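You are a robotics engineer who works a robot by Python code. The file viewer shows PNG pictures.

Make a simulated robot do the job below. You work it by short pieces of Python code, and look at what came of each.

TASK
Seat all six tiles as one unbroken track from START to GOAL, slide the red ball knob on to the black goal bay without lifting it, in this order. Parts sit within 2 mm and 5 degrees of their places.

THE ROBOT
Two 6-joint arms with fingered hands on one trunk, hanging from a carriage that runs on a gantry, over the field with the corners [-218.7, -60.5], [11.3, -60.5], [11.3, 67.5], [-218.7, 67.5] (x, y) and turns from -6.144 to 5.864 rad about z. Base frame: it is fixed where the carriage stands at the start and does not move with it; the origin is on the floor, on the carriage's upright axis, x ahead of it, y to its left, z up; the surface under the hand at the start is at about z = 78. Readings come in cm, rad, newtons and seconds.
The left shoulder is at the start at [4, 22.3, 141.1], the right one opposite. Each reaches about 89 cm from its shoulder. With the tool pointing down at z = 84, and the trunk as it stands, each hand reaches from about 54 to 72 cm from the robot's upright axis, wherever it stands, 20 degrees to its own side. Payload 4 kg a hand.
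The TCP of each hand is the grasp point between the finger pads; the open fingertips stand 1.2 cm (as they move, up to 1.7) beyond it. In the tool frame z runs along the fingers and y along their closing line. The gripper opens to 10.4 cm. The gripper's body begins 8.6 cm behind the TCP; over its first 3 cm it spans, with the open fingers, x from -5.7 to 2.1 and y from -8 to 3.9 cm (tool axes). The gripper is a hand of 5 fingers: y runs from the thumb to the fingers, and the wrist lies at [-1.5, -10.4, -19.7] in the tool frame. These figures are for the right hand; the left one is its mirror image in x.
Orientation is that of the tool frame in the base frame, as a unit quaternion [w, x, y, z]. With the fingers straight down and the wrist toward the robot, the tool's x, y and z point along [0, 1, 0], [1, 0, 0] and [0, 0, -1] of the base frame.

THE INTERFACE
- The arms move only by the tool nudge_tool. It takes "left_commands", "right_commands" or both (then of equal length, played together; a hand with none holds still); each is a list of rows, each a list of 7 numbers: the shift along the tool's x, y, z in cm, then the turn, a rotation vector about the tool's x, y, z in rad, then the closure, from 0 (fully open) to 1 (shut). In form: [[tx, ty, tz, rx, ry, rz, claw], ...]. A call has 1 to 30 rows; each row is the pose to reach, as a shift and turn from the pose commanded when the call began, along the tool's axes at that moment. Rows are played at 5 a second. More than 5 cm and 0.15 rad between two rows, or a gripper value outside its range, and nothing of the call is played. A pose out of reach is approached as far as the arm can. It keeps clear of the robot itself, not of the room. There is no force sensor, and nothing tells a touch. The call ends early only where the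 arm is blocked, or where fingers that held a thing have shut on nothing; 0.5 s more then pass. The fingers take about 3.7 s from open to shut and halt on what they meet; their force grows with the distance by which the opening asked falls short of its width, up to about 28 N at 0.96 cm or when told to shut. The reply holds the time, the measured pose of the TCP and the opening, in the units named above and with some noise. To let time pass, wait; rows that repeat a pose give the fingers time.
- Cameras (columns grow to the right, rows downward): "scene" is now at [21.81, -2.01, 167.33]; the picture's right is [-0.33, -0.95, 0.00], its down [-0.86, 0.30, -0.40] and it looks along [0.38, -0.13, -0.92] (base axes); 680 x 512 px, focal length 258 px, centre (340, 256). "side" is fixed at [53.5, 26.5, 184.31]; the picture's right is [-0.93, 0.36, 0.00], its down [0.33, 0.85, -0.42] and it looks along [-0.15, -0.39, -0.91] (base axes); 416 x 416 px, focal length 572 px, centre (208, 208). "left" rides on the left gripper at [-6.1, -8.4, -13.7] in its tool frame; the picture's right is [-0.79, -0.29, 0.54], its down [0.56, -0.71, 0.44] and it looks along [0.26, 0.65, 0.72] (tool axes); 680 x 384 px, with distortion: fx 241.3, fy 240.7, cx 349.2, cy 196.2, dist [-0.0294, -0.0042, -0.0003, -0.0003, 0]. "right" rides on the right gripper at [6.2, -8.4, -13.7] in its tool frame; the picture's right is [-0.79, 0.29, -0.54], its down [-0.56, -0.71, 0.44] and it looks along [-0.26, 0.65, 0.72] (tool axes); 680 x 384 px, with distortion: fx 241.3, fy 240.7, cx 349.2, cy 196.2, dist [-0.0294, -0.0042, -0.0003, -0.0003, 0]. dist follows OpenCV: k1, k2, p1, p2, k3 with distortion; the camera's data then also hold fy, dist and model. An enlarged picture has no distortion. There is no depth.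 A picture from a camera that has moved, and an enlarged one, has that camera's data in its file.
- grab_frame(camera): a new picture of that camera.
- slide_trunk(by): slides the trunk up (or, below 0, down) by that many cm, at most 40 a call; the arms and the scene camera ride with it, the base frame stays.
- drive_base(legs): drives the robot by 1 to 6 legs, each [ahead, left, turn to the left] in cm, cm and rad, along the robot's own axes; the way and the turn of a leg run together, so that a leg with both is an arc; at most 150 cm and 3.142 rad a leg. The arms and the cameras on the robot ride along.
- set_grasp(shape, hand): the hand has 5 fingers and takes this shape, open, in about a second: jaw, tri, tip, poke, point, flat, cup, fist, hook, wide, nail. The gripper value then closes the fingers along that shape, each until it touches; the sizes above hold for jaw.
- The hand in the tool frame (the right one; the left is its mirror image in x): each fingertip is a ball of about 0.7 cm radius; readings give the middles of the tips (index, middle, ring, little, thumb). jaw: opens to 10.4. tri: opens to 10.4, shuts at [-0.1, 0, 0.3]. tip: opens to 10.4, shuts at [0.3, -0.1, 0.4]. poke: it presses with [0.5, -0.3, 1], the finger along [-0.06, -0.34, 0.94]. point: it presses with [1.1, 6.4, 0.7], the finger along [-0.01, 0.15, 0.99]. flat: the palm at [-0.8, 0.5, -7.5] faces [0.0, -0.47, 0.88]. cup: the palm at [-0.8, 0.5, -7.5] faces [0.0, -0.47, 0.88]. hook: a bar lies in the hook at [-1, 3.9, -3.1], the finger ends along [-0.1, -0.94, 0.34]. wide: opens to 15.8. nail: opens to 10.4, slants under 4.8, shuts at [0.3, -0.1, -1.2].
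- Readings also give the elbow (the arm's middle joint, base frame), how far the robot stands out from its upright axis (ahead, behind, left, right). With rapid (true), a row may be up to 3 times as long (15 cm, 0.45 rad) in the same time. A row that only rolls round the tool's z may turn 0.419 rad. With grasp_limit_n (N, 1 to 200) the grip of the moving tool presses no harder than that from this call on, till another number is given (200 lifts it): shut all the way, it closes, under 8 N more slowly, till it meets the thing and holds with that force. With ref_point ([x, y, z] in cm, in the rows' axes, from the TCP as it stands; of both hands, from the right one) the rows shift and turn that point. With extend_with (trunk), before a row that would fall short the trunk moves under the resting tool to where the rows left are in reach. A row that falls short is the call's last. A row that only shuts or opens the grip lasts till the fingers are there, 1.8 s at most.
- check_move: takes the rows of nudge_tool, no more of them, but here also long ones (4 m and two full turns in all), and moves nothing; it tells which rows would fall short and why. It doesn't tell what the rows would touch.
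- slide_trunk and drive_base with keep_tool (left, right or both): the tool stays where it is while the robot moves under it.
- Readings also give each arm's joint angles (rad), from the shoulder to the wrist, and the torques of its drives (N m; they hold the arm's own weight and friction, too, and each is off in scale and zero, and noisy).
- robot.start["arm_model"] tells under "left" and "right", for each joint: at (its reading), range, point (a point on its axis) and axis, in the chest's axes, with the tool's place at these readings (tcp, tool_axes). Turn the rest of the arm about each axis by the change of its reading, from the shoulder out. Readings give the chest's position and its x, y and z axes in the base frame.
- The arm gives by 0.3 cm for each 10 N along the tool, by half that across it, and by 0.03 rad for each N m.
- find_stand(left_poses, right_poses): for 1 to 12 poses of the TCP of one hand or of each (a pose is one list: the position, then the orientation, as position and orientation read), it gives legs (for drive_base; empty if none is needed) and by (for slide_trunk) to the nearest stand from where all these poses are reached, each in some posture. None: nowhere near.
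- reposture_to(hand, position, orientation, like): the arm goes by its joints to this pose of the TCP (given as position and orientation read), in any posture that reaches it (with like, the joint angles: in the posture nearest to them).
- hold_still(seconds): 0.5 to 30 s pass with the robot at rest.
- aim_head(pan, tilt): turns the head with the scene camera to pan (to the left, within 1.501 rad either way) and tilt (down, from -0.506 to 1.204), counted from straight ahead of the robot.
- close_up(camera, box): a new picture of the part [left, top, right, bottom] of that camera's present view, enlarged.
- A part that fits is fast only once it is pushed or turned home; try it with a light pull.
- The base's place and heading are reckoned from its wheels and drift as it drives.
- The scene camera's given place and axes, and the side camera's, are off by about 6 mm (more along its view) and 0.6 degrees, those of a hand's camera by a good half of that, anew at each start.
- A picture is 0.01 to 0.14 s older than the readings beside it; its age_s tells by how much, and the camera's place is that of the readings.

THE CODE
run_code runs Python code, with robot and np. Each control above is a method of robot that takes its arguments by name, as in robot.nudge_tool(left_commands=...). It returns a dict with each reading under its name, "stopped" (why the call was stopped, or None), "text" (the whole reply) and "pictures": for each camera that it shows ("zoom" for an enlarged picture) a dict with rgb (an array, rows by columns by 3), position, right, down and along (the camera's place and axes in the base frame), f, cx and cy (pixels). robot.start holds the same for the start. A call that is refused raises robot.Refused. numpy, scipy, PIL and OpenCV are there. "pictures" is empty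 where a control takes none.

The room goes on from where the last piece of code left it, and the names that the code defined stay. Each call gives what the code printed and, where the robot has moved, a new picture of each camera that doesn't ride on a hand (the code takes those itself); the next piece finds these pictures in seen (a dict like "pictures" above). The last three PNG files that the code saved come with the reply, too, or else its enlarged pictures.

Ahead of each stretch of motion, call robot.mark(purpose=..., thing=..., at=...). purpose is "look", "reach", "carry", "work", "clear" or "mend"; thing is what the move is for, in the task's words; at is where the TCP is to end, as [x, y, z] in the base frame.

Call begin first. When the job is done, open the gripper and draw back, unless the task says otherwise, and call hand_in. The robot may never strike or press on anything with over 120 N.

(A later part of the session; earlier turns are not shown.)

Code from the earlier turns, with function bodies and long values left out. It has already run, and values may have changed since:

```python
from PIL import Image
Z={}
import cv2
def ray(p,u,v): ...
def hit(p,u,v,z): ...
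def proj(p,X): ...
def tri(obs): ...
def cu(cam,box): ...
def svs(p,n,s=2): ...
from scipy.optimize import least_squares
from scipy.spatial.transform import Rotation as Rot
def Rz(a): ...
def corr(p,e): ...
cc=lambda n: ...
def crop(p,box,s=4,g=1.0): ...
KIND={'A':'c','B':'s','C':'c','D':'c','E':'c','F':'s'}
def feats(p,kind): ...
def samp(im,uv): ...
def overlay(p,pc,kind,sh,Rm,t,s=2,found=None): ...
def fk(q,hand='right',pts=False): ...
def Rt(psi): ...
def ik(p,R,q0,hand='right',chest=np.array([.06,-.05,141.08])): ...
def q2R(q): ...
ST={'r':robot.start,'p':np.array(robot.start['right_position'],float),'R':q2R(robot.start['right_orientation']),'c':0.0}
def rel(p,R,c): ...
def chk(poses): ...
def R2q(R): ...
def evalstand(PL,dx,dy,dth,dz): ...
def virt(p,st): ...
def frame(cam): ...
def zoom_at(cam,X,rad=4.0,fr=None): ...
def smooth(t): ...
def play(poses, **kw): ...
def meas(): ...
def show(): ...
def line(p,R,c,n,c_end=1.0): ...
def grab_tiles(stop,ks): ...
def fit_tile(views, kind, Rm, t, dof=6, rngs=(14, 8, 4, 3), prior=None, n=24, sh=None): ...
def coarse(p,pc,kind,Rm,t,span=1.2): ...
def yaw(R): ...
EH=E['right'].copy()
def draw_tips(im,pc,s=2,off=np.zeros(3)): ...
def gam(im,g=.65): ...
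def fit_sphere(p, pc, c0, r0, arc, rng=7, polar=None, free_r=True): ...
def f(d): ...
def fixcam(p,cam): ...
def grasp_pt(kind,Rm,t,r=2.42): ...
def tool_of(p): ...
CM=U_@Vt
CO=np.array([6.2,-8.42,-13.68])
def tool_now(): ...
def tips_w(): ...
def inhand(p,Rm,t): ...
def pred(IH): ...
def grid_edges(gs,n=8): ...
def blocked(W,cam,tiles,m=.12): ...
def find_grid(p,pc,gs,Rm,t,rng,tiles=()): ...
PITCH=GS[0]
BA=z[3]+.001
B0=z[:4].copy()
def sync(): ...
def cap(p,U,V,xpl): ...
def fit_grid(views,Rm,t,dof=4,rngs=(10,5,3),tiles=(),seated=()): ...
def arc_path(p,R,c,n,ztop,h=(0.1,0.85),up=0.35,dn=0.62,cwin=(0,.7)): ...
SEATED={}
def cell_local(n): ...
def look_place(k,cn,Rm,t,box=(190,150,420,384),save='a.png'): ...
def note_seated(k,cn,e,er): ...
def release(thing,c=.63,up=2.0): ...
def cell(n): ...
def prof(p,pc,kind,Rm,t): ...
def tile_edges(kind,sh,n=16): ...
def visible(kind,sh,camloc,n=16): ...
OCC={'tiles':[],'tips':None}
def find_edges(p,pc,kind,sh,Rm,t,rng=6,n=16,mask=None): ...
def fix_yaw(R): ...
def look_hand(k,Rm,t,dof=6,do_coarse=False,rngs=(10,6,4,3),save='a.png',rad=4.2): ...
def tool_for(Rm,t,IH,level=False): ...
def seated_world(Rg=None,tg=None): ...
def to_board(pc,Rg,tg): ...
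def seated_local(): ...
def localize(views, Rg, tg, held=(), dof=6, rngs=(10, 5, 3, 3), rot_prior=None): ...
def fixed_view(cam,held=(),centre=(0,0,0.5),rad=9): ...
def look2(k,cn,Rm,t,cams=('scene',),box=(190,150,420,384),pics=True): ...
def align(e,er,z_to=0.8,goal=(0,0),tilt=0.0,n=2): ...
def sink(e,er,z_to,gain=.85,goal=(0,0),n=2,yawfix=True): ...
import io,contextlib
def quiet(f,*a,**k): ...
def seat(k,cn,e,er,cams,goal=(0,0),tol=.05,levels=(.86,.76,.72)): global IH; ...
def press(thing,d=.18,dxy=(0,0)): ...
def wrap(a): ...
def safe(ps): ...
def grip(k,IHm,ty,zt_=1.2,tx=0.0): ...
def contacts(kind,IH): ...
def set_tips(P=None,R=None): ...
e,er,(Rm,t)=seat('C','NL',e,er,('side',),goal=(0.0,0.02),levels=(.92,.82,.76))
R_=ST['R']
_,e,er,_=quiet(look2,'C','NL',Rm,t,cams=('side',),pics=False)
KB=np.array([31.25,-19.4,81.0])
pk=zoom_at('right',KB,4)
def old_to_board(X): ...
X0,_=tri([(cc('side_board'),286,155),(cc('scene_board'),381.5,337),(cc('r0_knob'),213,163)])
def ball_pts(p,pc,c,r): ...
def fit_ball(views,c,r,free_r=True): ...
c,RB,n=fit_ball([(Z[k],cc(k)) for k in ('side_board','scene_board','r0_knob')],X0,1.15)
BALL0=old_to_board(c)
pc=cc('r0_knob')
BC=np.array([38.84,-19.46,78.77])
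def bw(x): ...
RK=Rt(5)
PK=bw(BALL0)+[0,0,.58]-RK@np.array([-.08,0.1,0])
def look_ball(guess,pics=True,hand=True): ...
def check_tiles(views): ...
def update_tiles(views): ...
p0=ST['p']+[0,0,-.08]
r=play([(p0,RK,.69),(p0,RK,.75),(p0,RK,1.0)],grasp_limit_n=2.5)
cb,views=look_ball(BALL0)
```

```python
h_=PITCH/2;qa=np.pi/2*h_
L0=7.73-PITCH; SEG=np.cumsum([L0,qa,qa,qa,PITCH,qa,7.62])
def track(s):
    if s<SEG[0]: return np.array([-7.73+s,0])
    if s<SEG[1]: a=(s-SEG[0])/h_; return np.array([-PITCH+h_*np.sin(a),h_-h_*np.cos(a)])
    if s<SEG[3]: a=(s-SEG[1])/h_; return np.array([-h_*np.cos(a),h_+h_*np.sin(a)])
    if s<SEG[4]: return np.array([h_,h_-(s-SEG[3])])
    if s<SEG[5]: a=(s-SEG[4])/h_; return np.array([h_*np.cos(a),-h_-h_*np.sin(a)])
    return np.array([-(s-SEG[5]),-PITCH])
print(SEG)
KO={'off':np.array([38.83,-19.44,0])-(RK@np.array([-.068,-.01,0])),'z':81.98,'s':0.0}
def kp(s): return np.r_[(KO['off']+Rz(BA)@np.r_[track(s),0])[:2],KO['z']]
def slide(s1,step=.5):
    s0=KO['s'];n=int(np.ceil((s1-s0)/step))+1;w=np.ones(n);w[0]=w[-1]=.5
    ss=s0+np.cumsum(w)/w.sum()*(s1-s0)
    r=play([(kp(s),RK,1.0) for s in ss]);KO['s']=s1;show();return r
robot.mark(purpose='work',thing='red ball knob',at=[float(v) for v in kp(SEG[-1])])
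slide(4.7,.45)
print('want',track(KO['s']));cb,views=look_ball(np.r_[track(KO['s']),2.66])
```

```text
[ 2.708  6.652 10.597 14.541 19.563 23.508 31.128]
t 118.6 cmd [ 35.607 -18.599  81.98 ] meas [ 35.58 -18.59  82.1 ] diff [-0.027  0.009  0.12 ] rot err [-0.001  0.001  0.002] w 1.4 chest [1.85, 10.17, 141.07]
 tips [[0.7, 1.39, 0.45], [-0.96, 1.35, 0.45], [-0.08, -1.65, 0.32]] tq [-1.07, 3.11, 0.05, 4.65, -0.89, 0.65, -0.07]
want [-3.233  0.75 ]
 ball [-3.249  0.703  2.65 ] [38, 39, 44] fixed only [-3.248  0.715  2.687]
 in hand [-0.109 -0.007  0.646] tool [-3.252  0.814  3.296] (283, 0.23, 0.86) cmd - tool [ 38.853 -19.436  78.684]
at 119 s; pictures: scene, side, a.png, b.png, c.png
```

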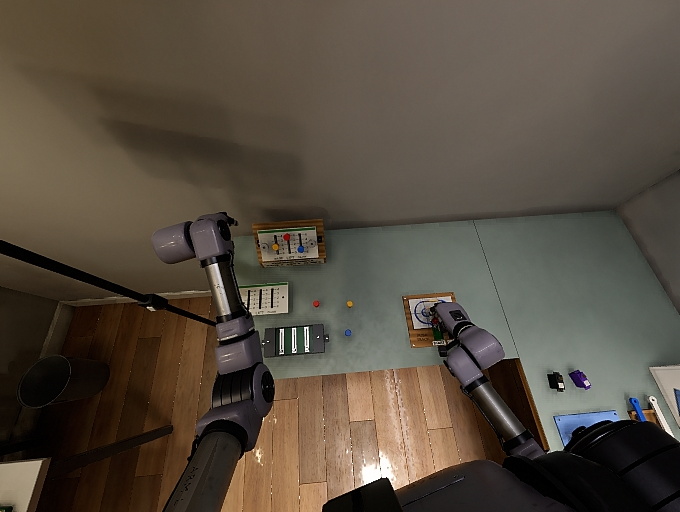

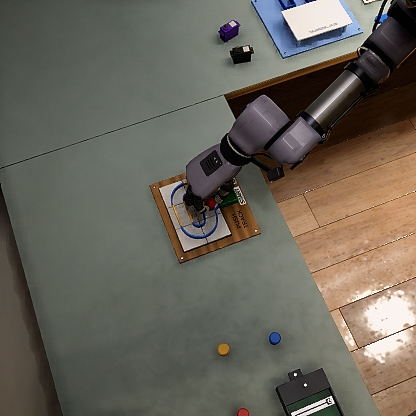

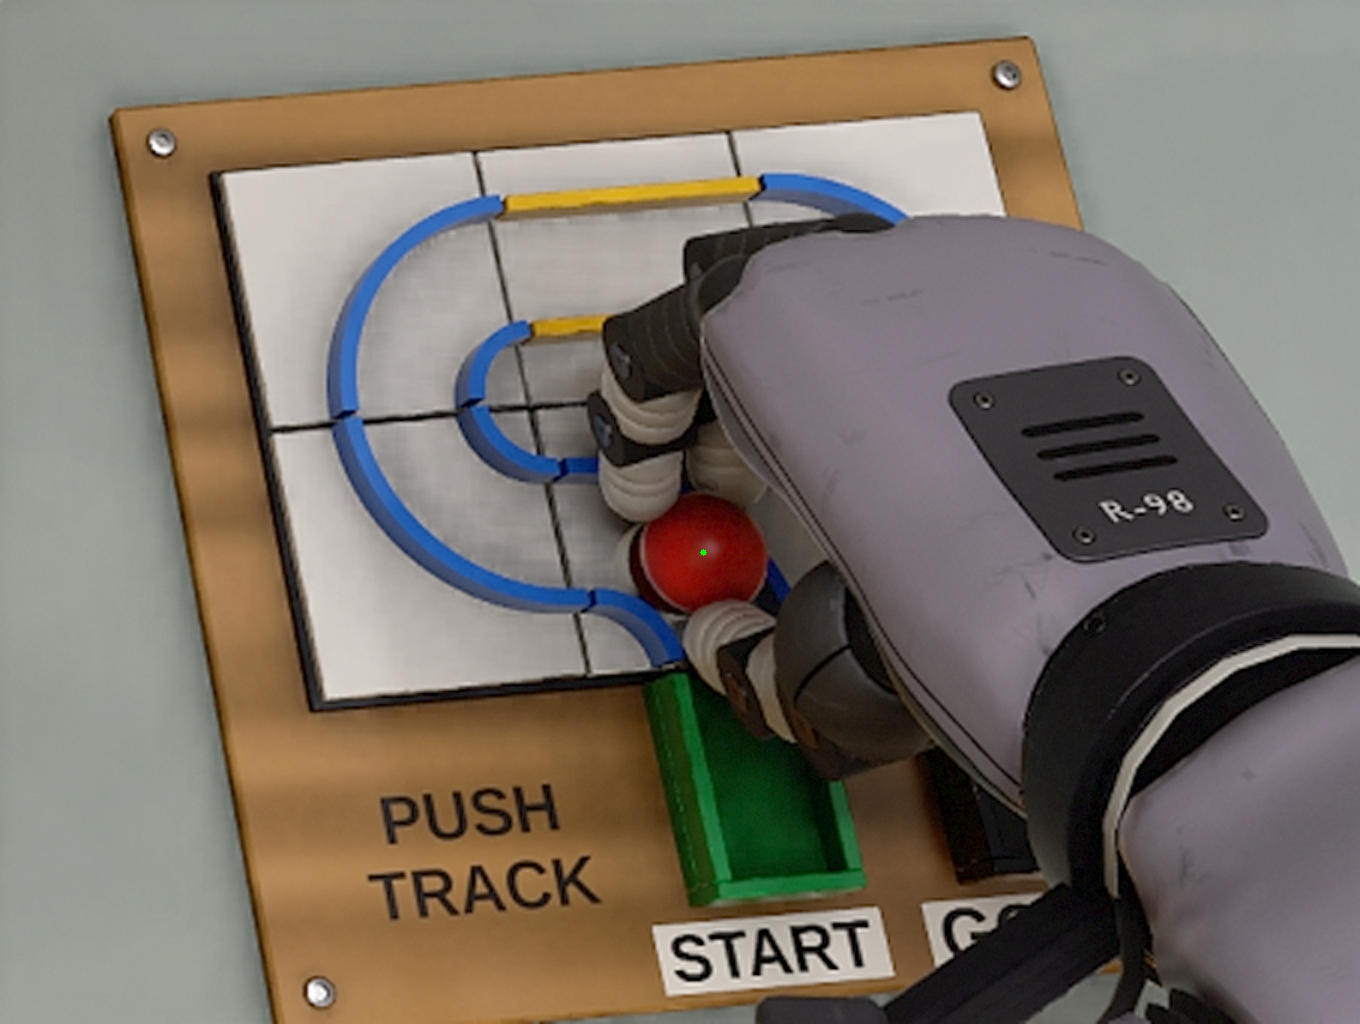

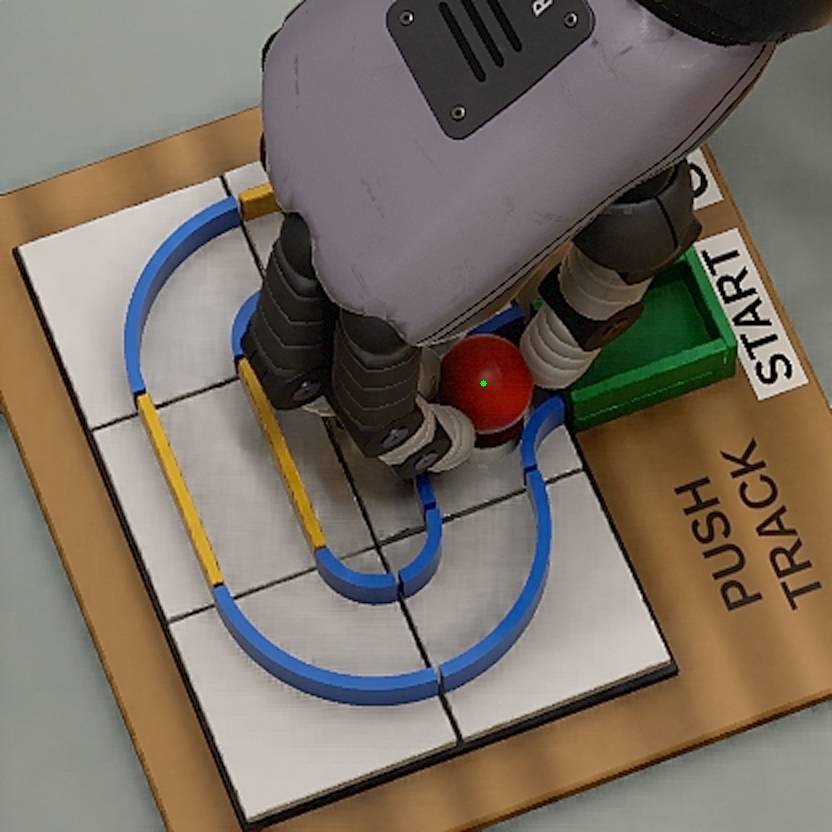

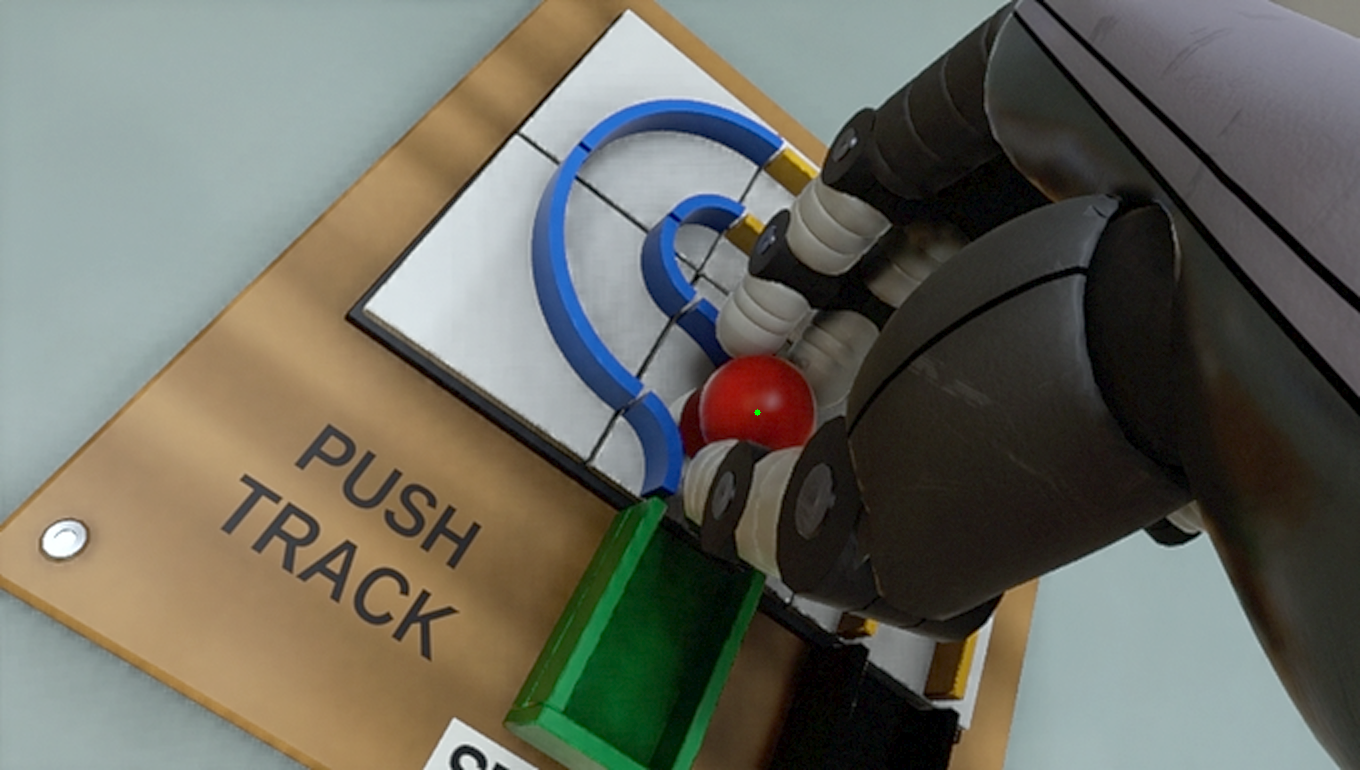

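```python
KO['off']=KO['off']+[.02,.02,0]
slide(12.6,.5)
print('want',track(KO['s']));cb,views=look_ball(np.r_[track(KO['s']),2.66])
```

```text
t 122.3 cmd [ 40.681 -15.099  81.98 ] meas [ 40.55 -15.09  82.07] diff [-0.131  0.009  0.09 ] rot err [0.001 0.001 0.002] w 1.26 chest [1.86, 10.17, 141.07]
 tips [[0.7, 1.45, 0.49], [-0.96, 1.35, 0.45], [-0.08, -1.65, 0.32]] tq [1.19, 2.76, -0.13, 4.71, -0.92, 0.7, -0.03]
want [1.797 4.265]
 ball [1.872 4.212 2.604] [43, 41, 42] fixed only [1.876 4.24  2.676]
 in hand [-0.107  0.004  0.677] tool [1.858 4.318 3.281] (221, 0.2, 0.9) cmd - tool [ 38.793 -19.404  78.699]
at 122 s; pictures: scene, side, a.png, b.png, c.png
```

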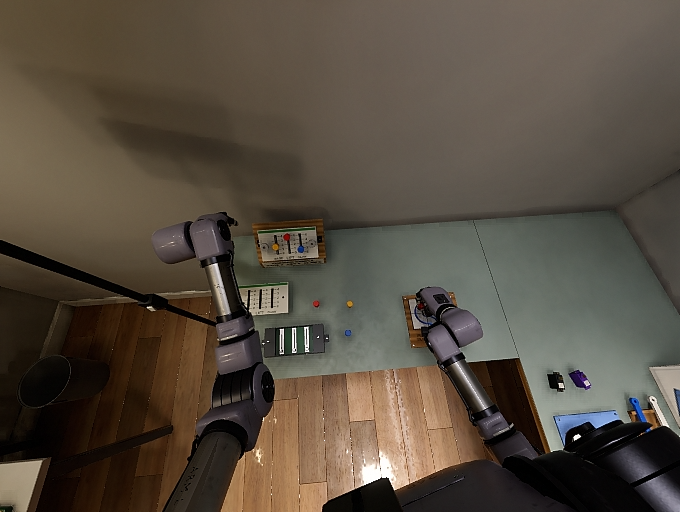

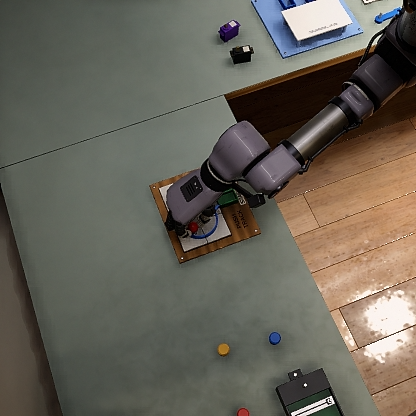

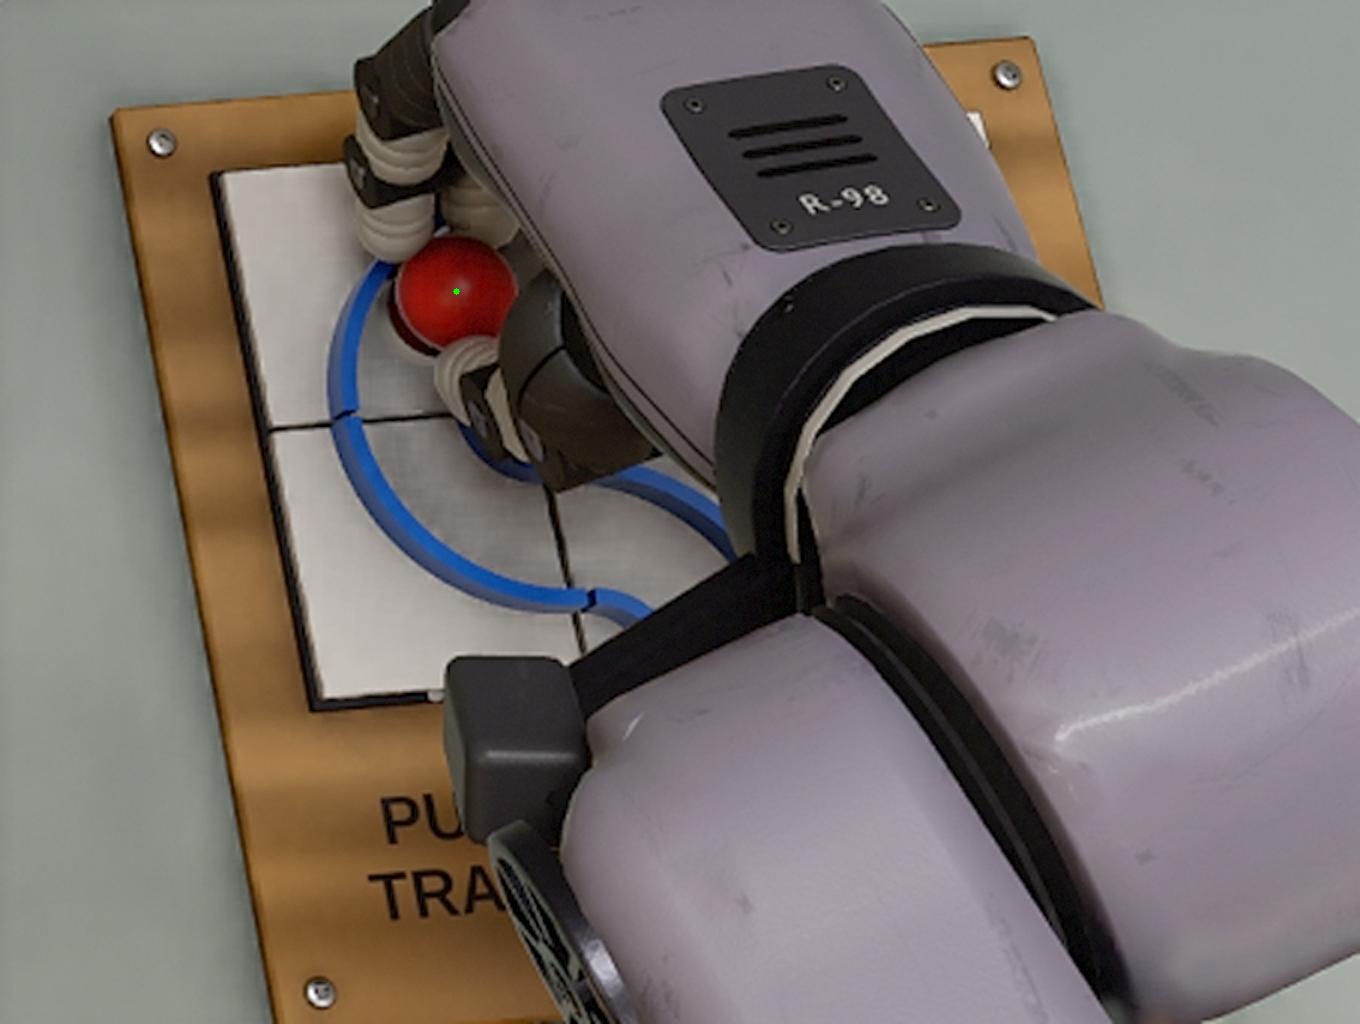

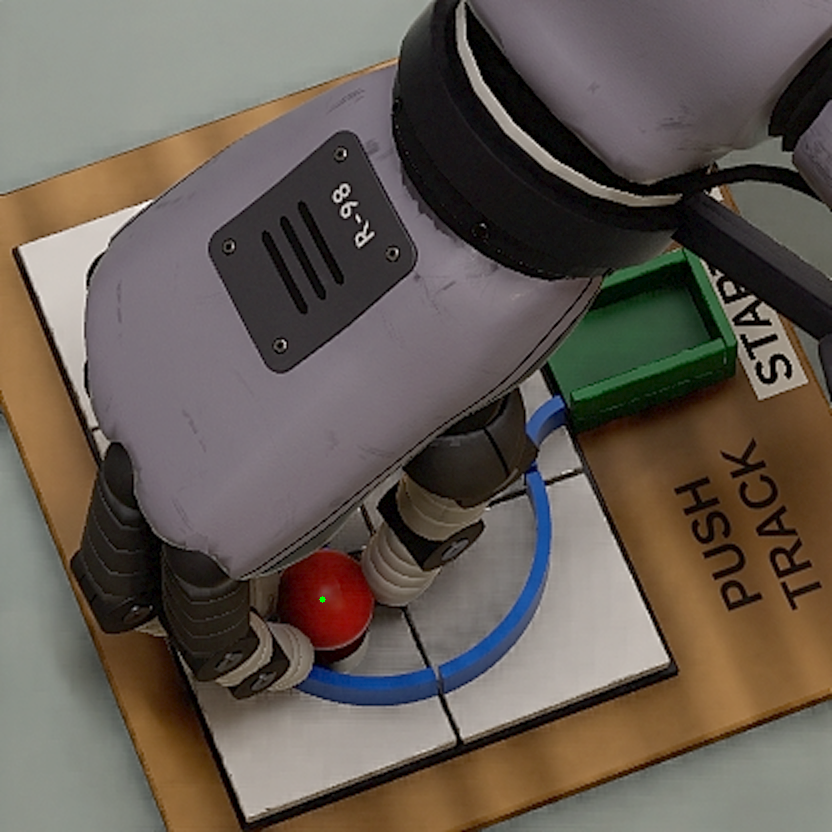

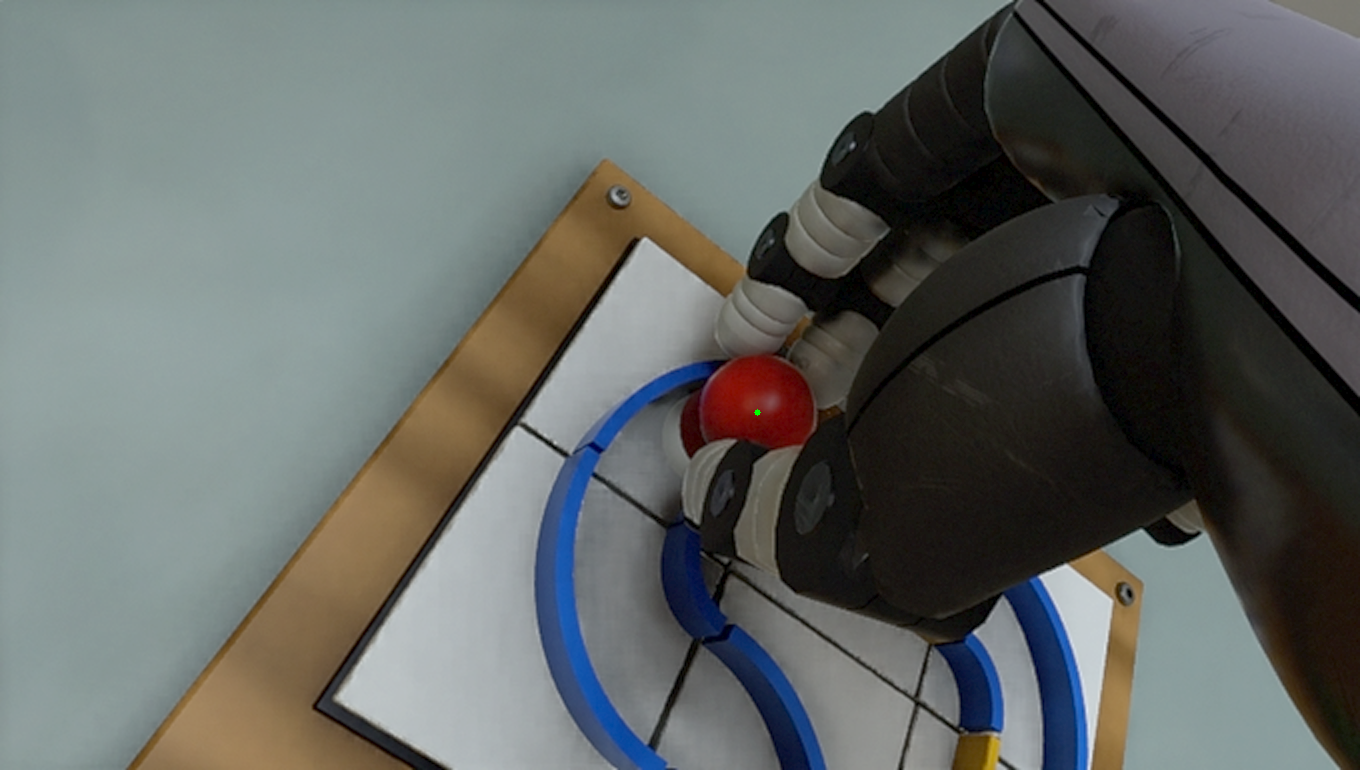

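```python
slide(25.6,.52)
print('want',track(KO['s']));cb,views=look_ball(np.r_[track(KO['s']),2.66])
```

```text
t 128.1 cmd [ 36.727 -24.359  81.98 ] meas [ 36.85 -24.33  82.19] diff [0.123 0.029 0.21 ] rot err [-0.001 -0.004  0.002] w 1.29 chest [1.87, 10.15, 141.07]
 tips [[0.68, 1.59, 0.49], [-0.98, 1.22, 0.35], [-0.14, -1.63, 0.28]] tq [-3.13, 4.99, -0.05, 2.9, -0.27, 0.05, -0.1]
want [-2.092 -5.022]
 ball [-1.931 -5.104  2.435] [47, 42, 43] fixed only [-1.92  -5.056  2.539]
 in hand [-0.095  0.119  1.09 ] tool [-2.068 -5.011  3.523] (364, 0.35, 0.81) cmd - tool [ 38.83  -19.363  78.457]
at 128 s; pictures: scene, side, a.png, b.png, c.png
```

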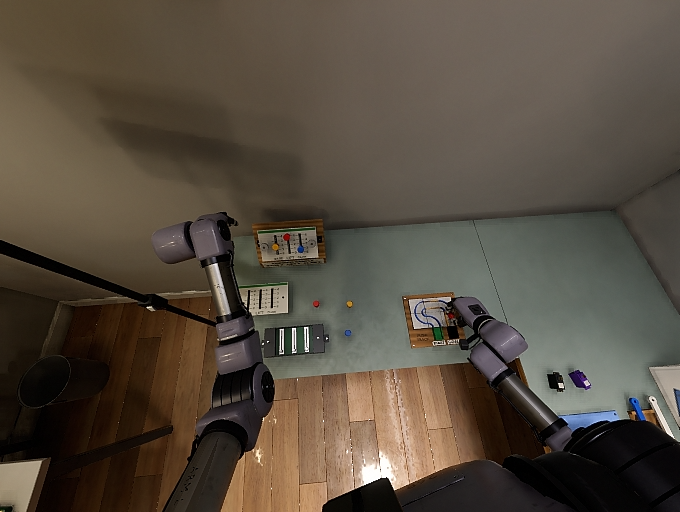

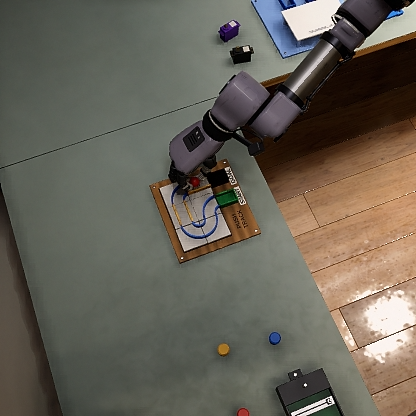

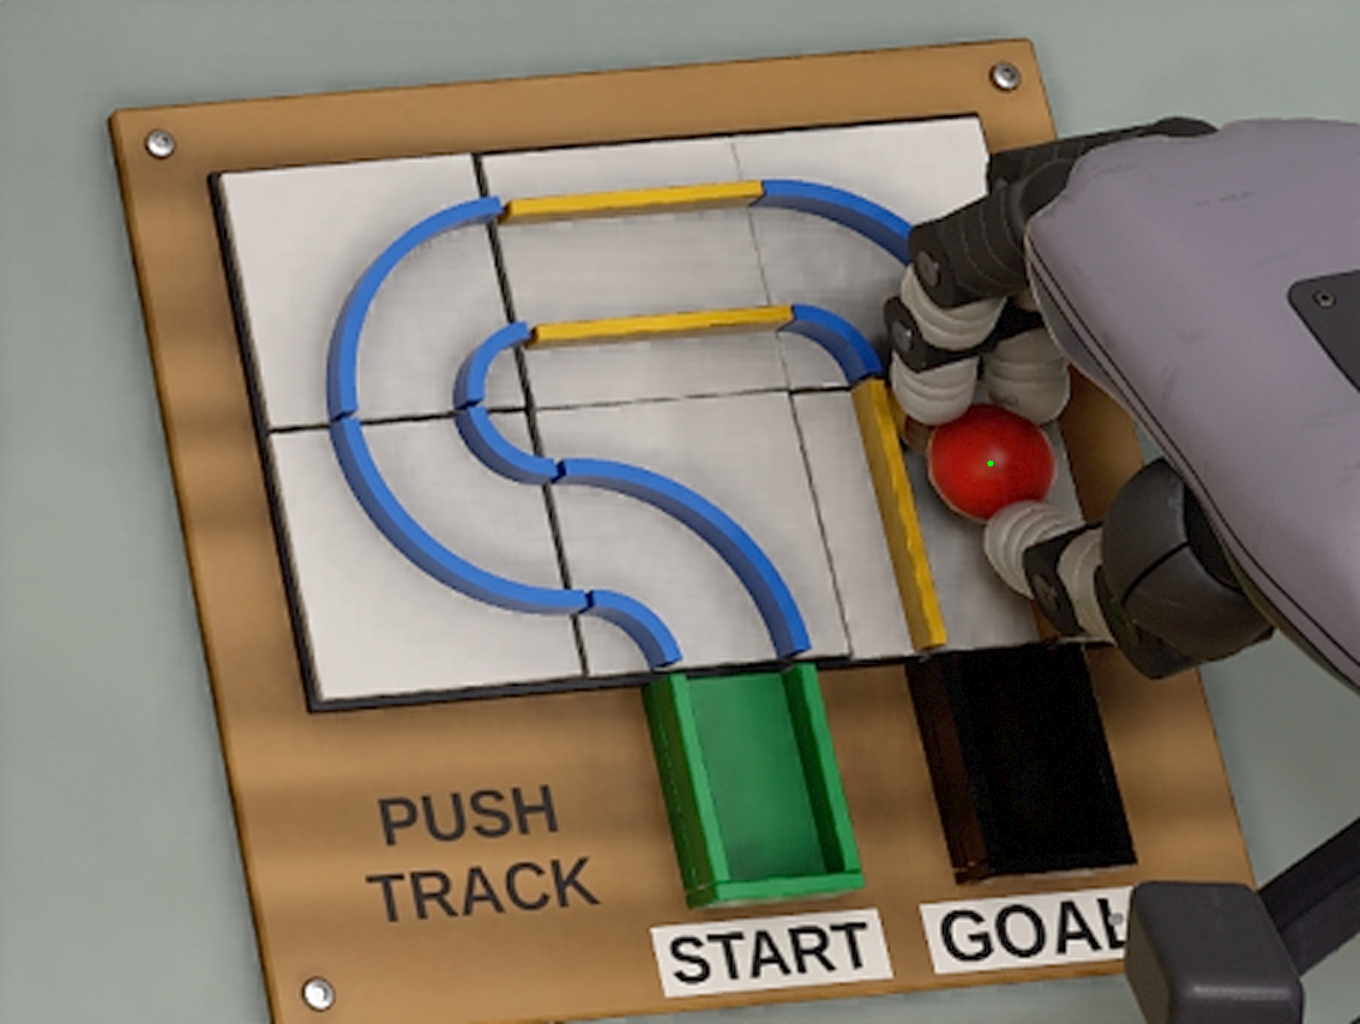

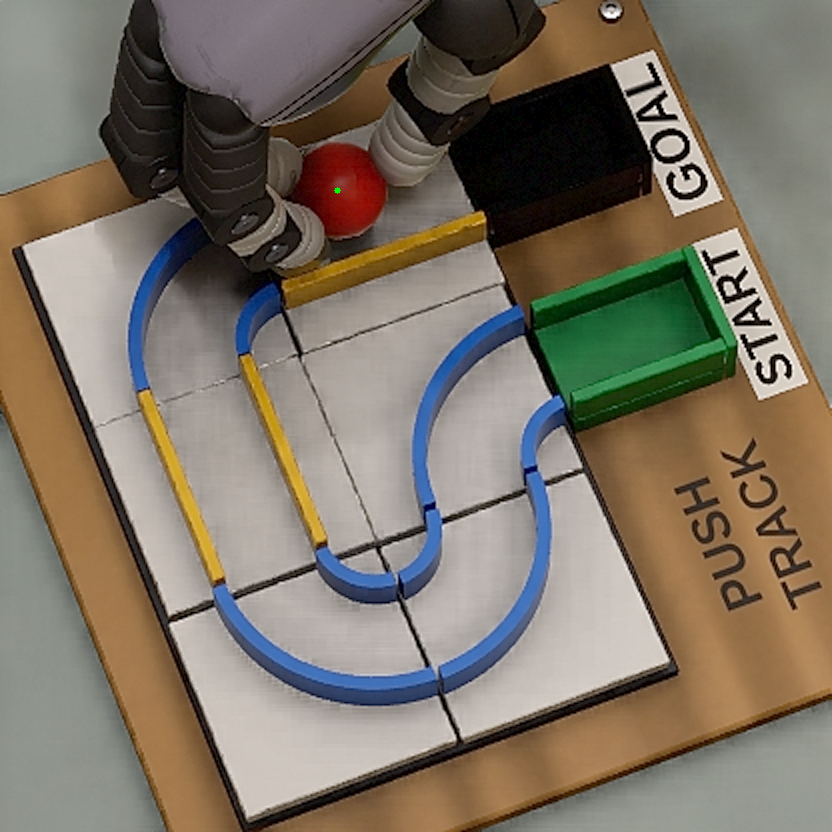

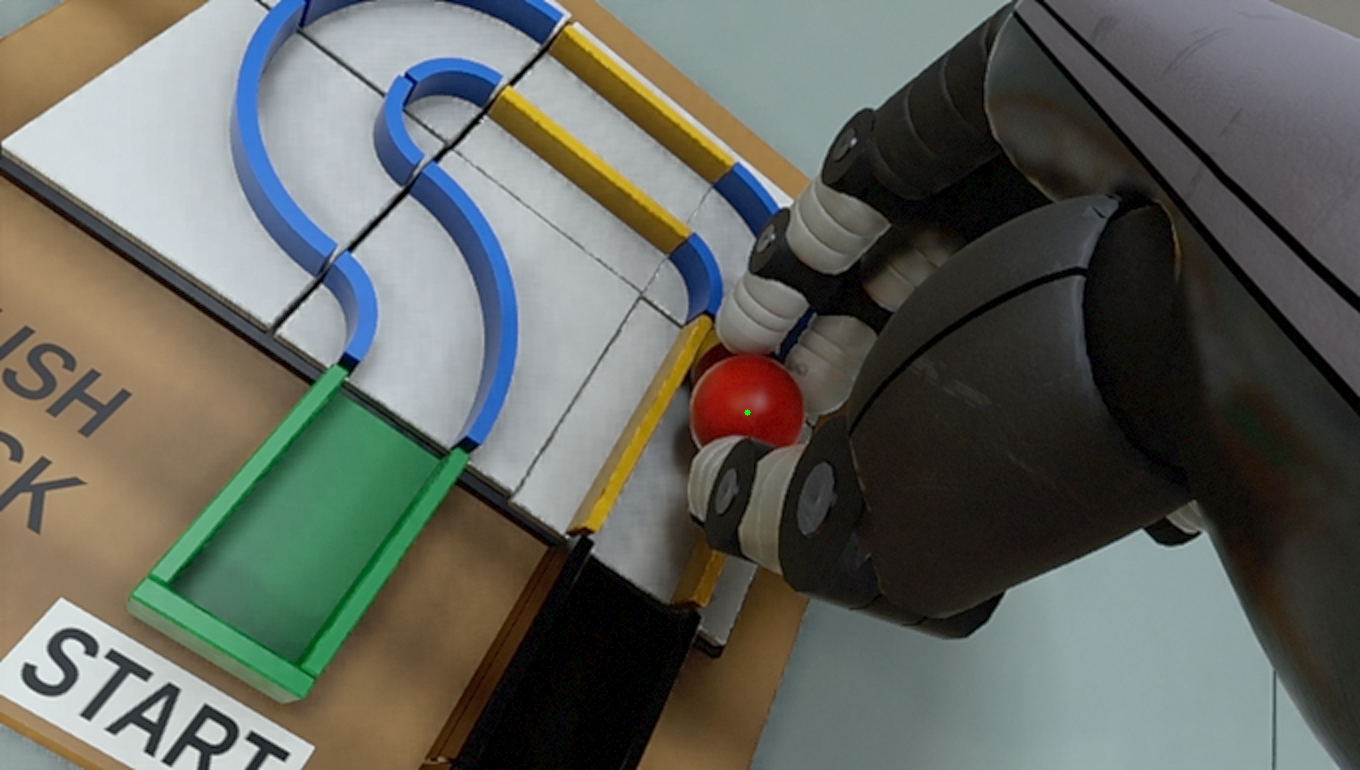

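```python
def big(p,s=2,g=.55): return gam(cv2.resize(p['rgb'],None,fx=s,fy=s,interpolation=cv2.INTER_CUBIC),g)
def crop_at(p,pb,X,half,s,g=.55):
    u,v=proj(pb,X)[0].astype(int);return crop(p,(max(0,u-half),max(0,v-half),u+half,v+half),s,g)
ph=cu('right',(285,218,398,282));Image.fromarray(big(ph)).save('a.png')
pa=zoom_at('scene',bw([-1.5,-5,1.5]),4);pb_=zoom_at('side',bw([-1.5,-5,1.5]),4)
Image.fromarray(crop_at(pa,fixcam(pa,'scene'),bw([-1.7,-5,1.5]),200,2.5)).save('b.png')
Image.fromarray(crop_at(pb_,fixcam(pb_,'side'),bw([-1.7,-5,1.5]),160,3)).save('c.png')
check_tiles(views)
```

```text
FL E [0.022 0.037 0.406] [ 0.26  -0.204  0.857] (329, 0.18, 0.97) [133, 136, 60]
NR F [0.004 0.005 0.415] [-0.385  1.041 -0.053] (321, 0.25, 0.98) [101, 97, 123]
FM B [-0.006  0.001  0.449] [ 0.842 -0.138  0.524] (467, 0.34, 0.87) [178, 139, 150]
FR A [0.014 0.039 0.381] [ 1.058 -1.07   0.515] (259, 0.22, 0.97) [89, 105, 65]
NM D [ 0.047 -0.029  0.387] [0.68  0.291 0.402] (427, 0.31, 0.95) [142, 136, 149]
NL C [0.015 0.007 0.398] [ 0.271 -0.1    0.793] (407, 0.2, 0.99) [138, 135, 134]
at 128 s; pictures: a.png, b.png, c.png
```

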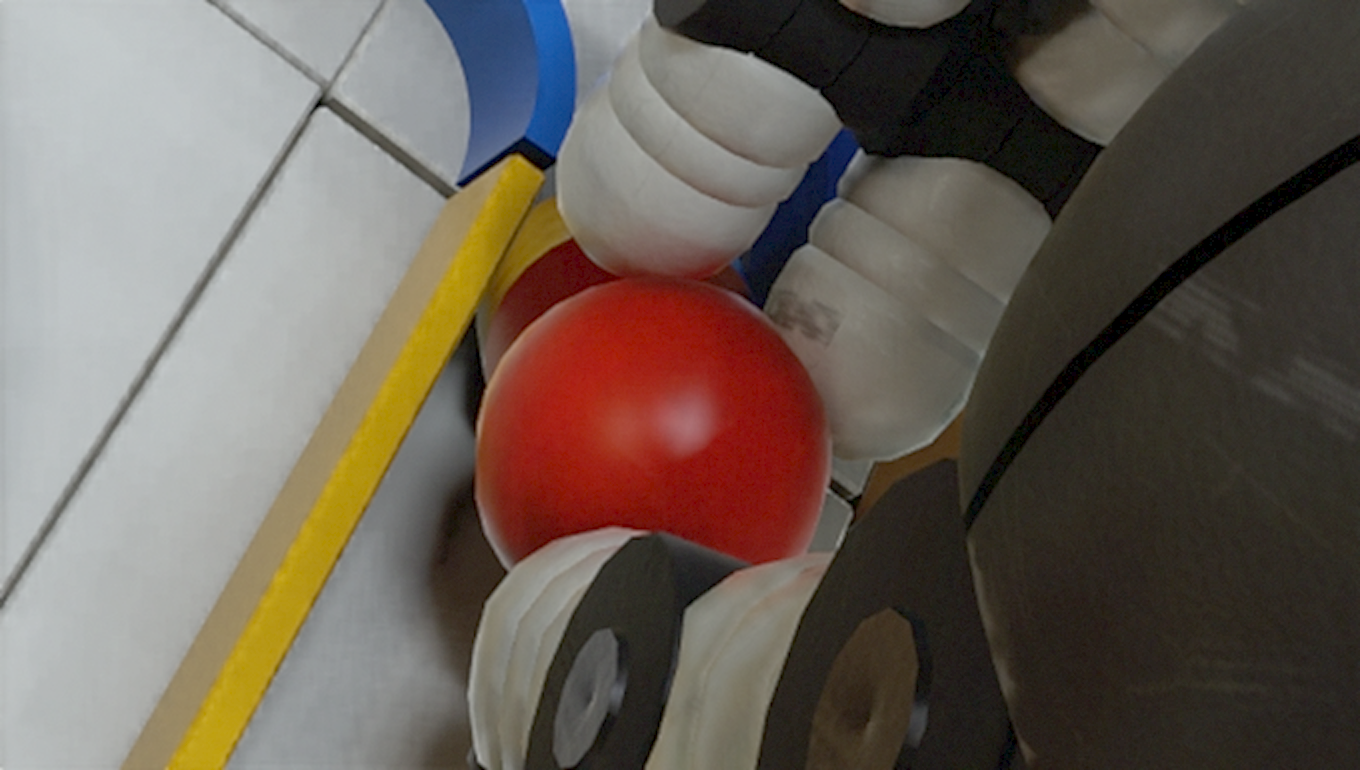

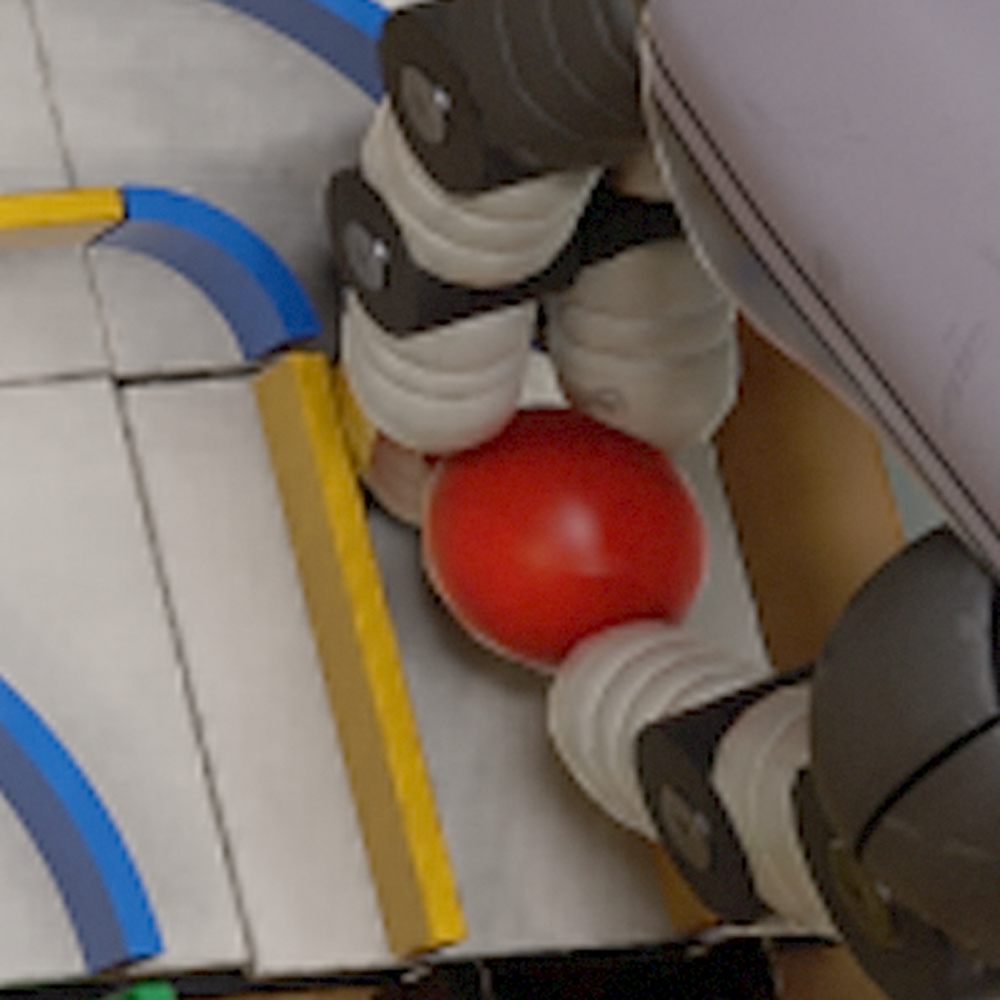

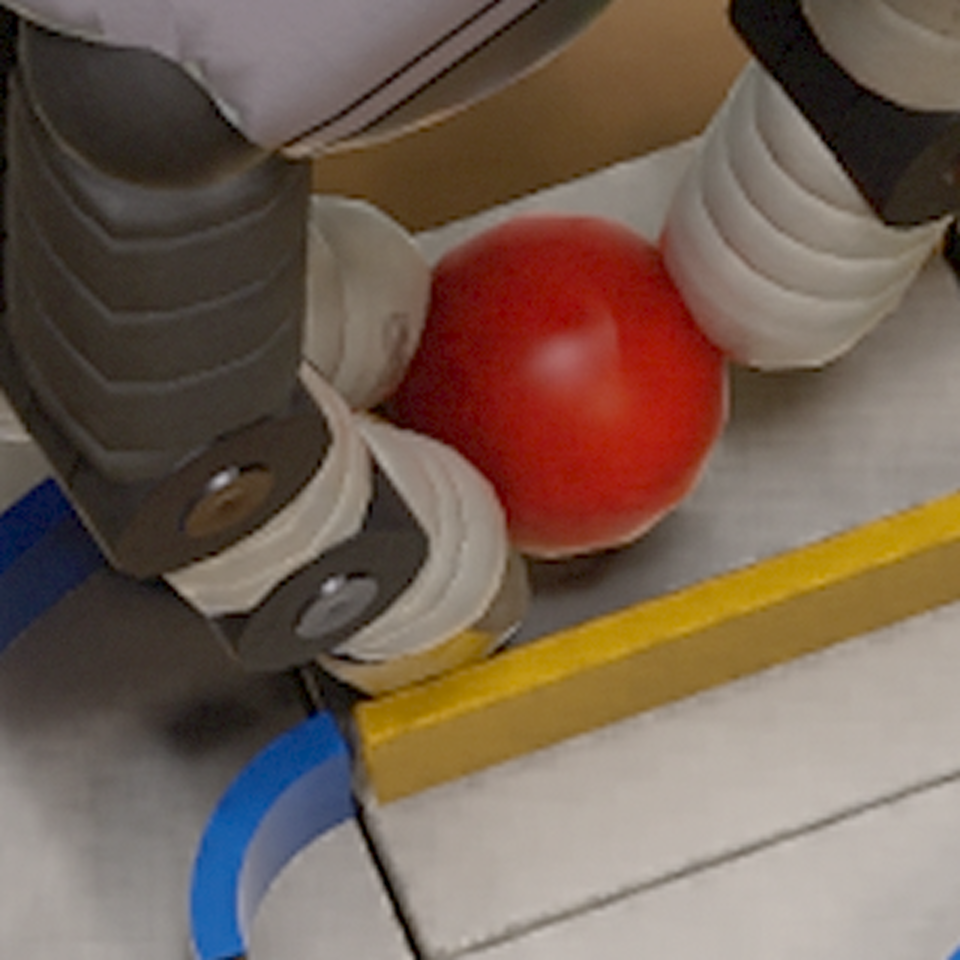

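```python
update_tiles(views[:2])
for cn,(k,R_,t_) in SEATED.items(): print(cn,t_-cell_local(cn)[1])
cb,views=look_ball(cb,pics=False)
def like(p,ref):
    q=dict(ref);q['rgb']=p['rgb'];q['f']=p['f'];q['cx']=p['cx']-.5;q['cy']=p['cy']-.5;return q
cH=like(ph,views[2][1]);cS=like(pa,views[0][1]);cD=like(pb_,views[1][1])
oS=proj(fixcam(pa,'scene'),bw([-1.7,-5,1.5]))[0].astype(int)-200;oD=proj(fixcam(pb_,'side'),bw([-1.7,-5,1.5]))[0].astype(int)-160
px=lambda L,s,o=0:(np.array(L,float)+.5)/s-.5+o
cU=views[2][1];bU=cU['position']+ray(cU,378.3,205.8)*np.linalg.norm(np.array([-.107,0,.65])-(CO+CM@EH[:3]))
an=np.linspace(0,2*np.pi,360)
def rim(b,ax,d,r):
    a=np.cross(ax,[0,1.,0]);a/=np.linalg.norm(a);return b-ax*d+r*(np.cos(an)[:,None]*a+np.sin(an)[:,None]*np.cross(ax,a))
def dist(cam,W,pts): 
    uv=proj(cam,W);sc=np.linalg.norm(W[0]-cam['position'])/cam['f'];return np.linalg.norm(uv[None]-pts[:,None],axis=2).min(1)*sc
def resk(z):
    ax=np.array([z[0],z[1],1]);ax/=np.linalg.norm(ax);r,dt=z[2:4];up=np.array([0,0,1.])
    return np.concatenate([dist(cU,rim(bU,up,dt,r),px([(698,391),(687,403),(681,420),(682,440),(690,457)],2)),dist(cU,rim(bU,up,2.25,r),px([(666,418),(663,435),(668,456),(682,473)],2)),
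      dist(cH,rim(cb,ax,dt,r),px([(573,238),(545,255),(515,285),(495,320),(487,350),(733,268),(750,295)],2)),
      dist(cS,rim(cb,ax,dt,r),px([(378,432),(368,470),(385,508),(420,526)],2.5,oS)),
      dist(cD,rim(cb,ax,dt,r),px([(528,590),(517,622)],3,oD)),dist(cD,rim(cb,ax,2.25,r),px([(330,665),(375,693)],3,oD))])
s=least_squares(resk,[-.6,-.1,.85,1.5],loss='soft_l1',f_scale=.04,diff_step=1e-2);z=s.x
ax=np.array([z[0],z[1],1]);ax/=np.linalg.norm(ax);KR,KD=z[2:4]
print(z,'tilt',np.degrees(np.arccos(ax[2])),s.fun.round(2));B_=rim(cb,ax,2.25,KR);print('foot centre',cb-2.25*ax,'lowest',B_[B_[:,2].argmin()])
def draw_knob(cam,b,ax,s=2):
    im=big(cam,s)
    for d,col in ((KD,(0,255,0)),(2.25,(0,255,255))):
        for u,v in proj(cam,rim(b,ax,d,KR))[::6]: cv2.circle(im,(int((u+.5)*s),int((v+.5)*s)),1,col,-1)
    return im
Image.fromarray(draw_knob(cH,cb,ax)).save('a.png');Image.fromarray(draw_knob(cD,cb,ax,3)).save('b.png')
```

```text
FL [0.02  0.038 0.41 ]
NR [0.009 0.006 0.41 ]
FM [ 0.    -0.013  0.41 ]
FR [0.016 0.066 0.41 ]
NM [ 0.063 -0.027  0.41 ]
NL [0.021 0.008 0.41 ]
 ball [-1.919 -5.077  2.492] [49, 42, 43] fixed only [-1.919 -5.073  2.5  ]
 in hand [-0.045  0.055  0.984] tool [-1.982 -5.035  3.475] (380, 0.28, 0.86) cmd - tool [ 38.744 -19.337  78.505]
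[-1.095 -0.216  0.873  1.405] tilt 48.13875314735693 [0.01 0.01 0.   0.01 0.01 0.02 0.05 0.07 0.09 0.01 0.   0.02 0.02 0.01 0.07 0.08 0.01 0.04 0.04 0.04 0.02 0.01 0.11 0.11]
foot centre [-0.275 -4.753  0.99 ] lowest [-0.848 -4.858  0.34 ]
at 128 s; pictures: a.png, b.png
```

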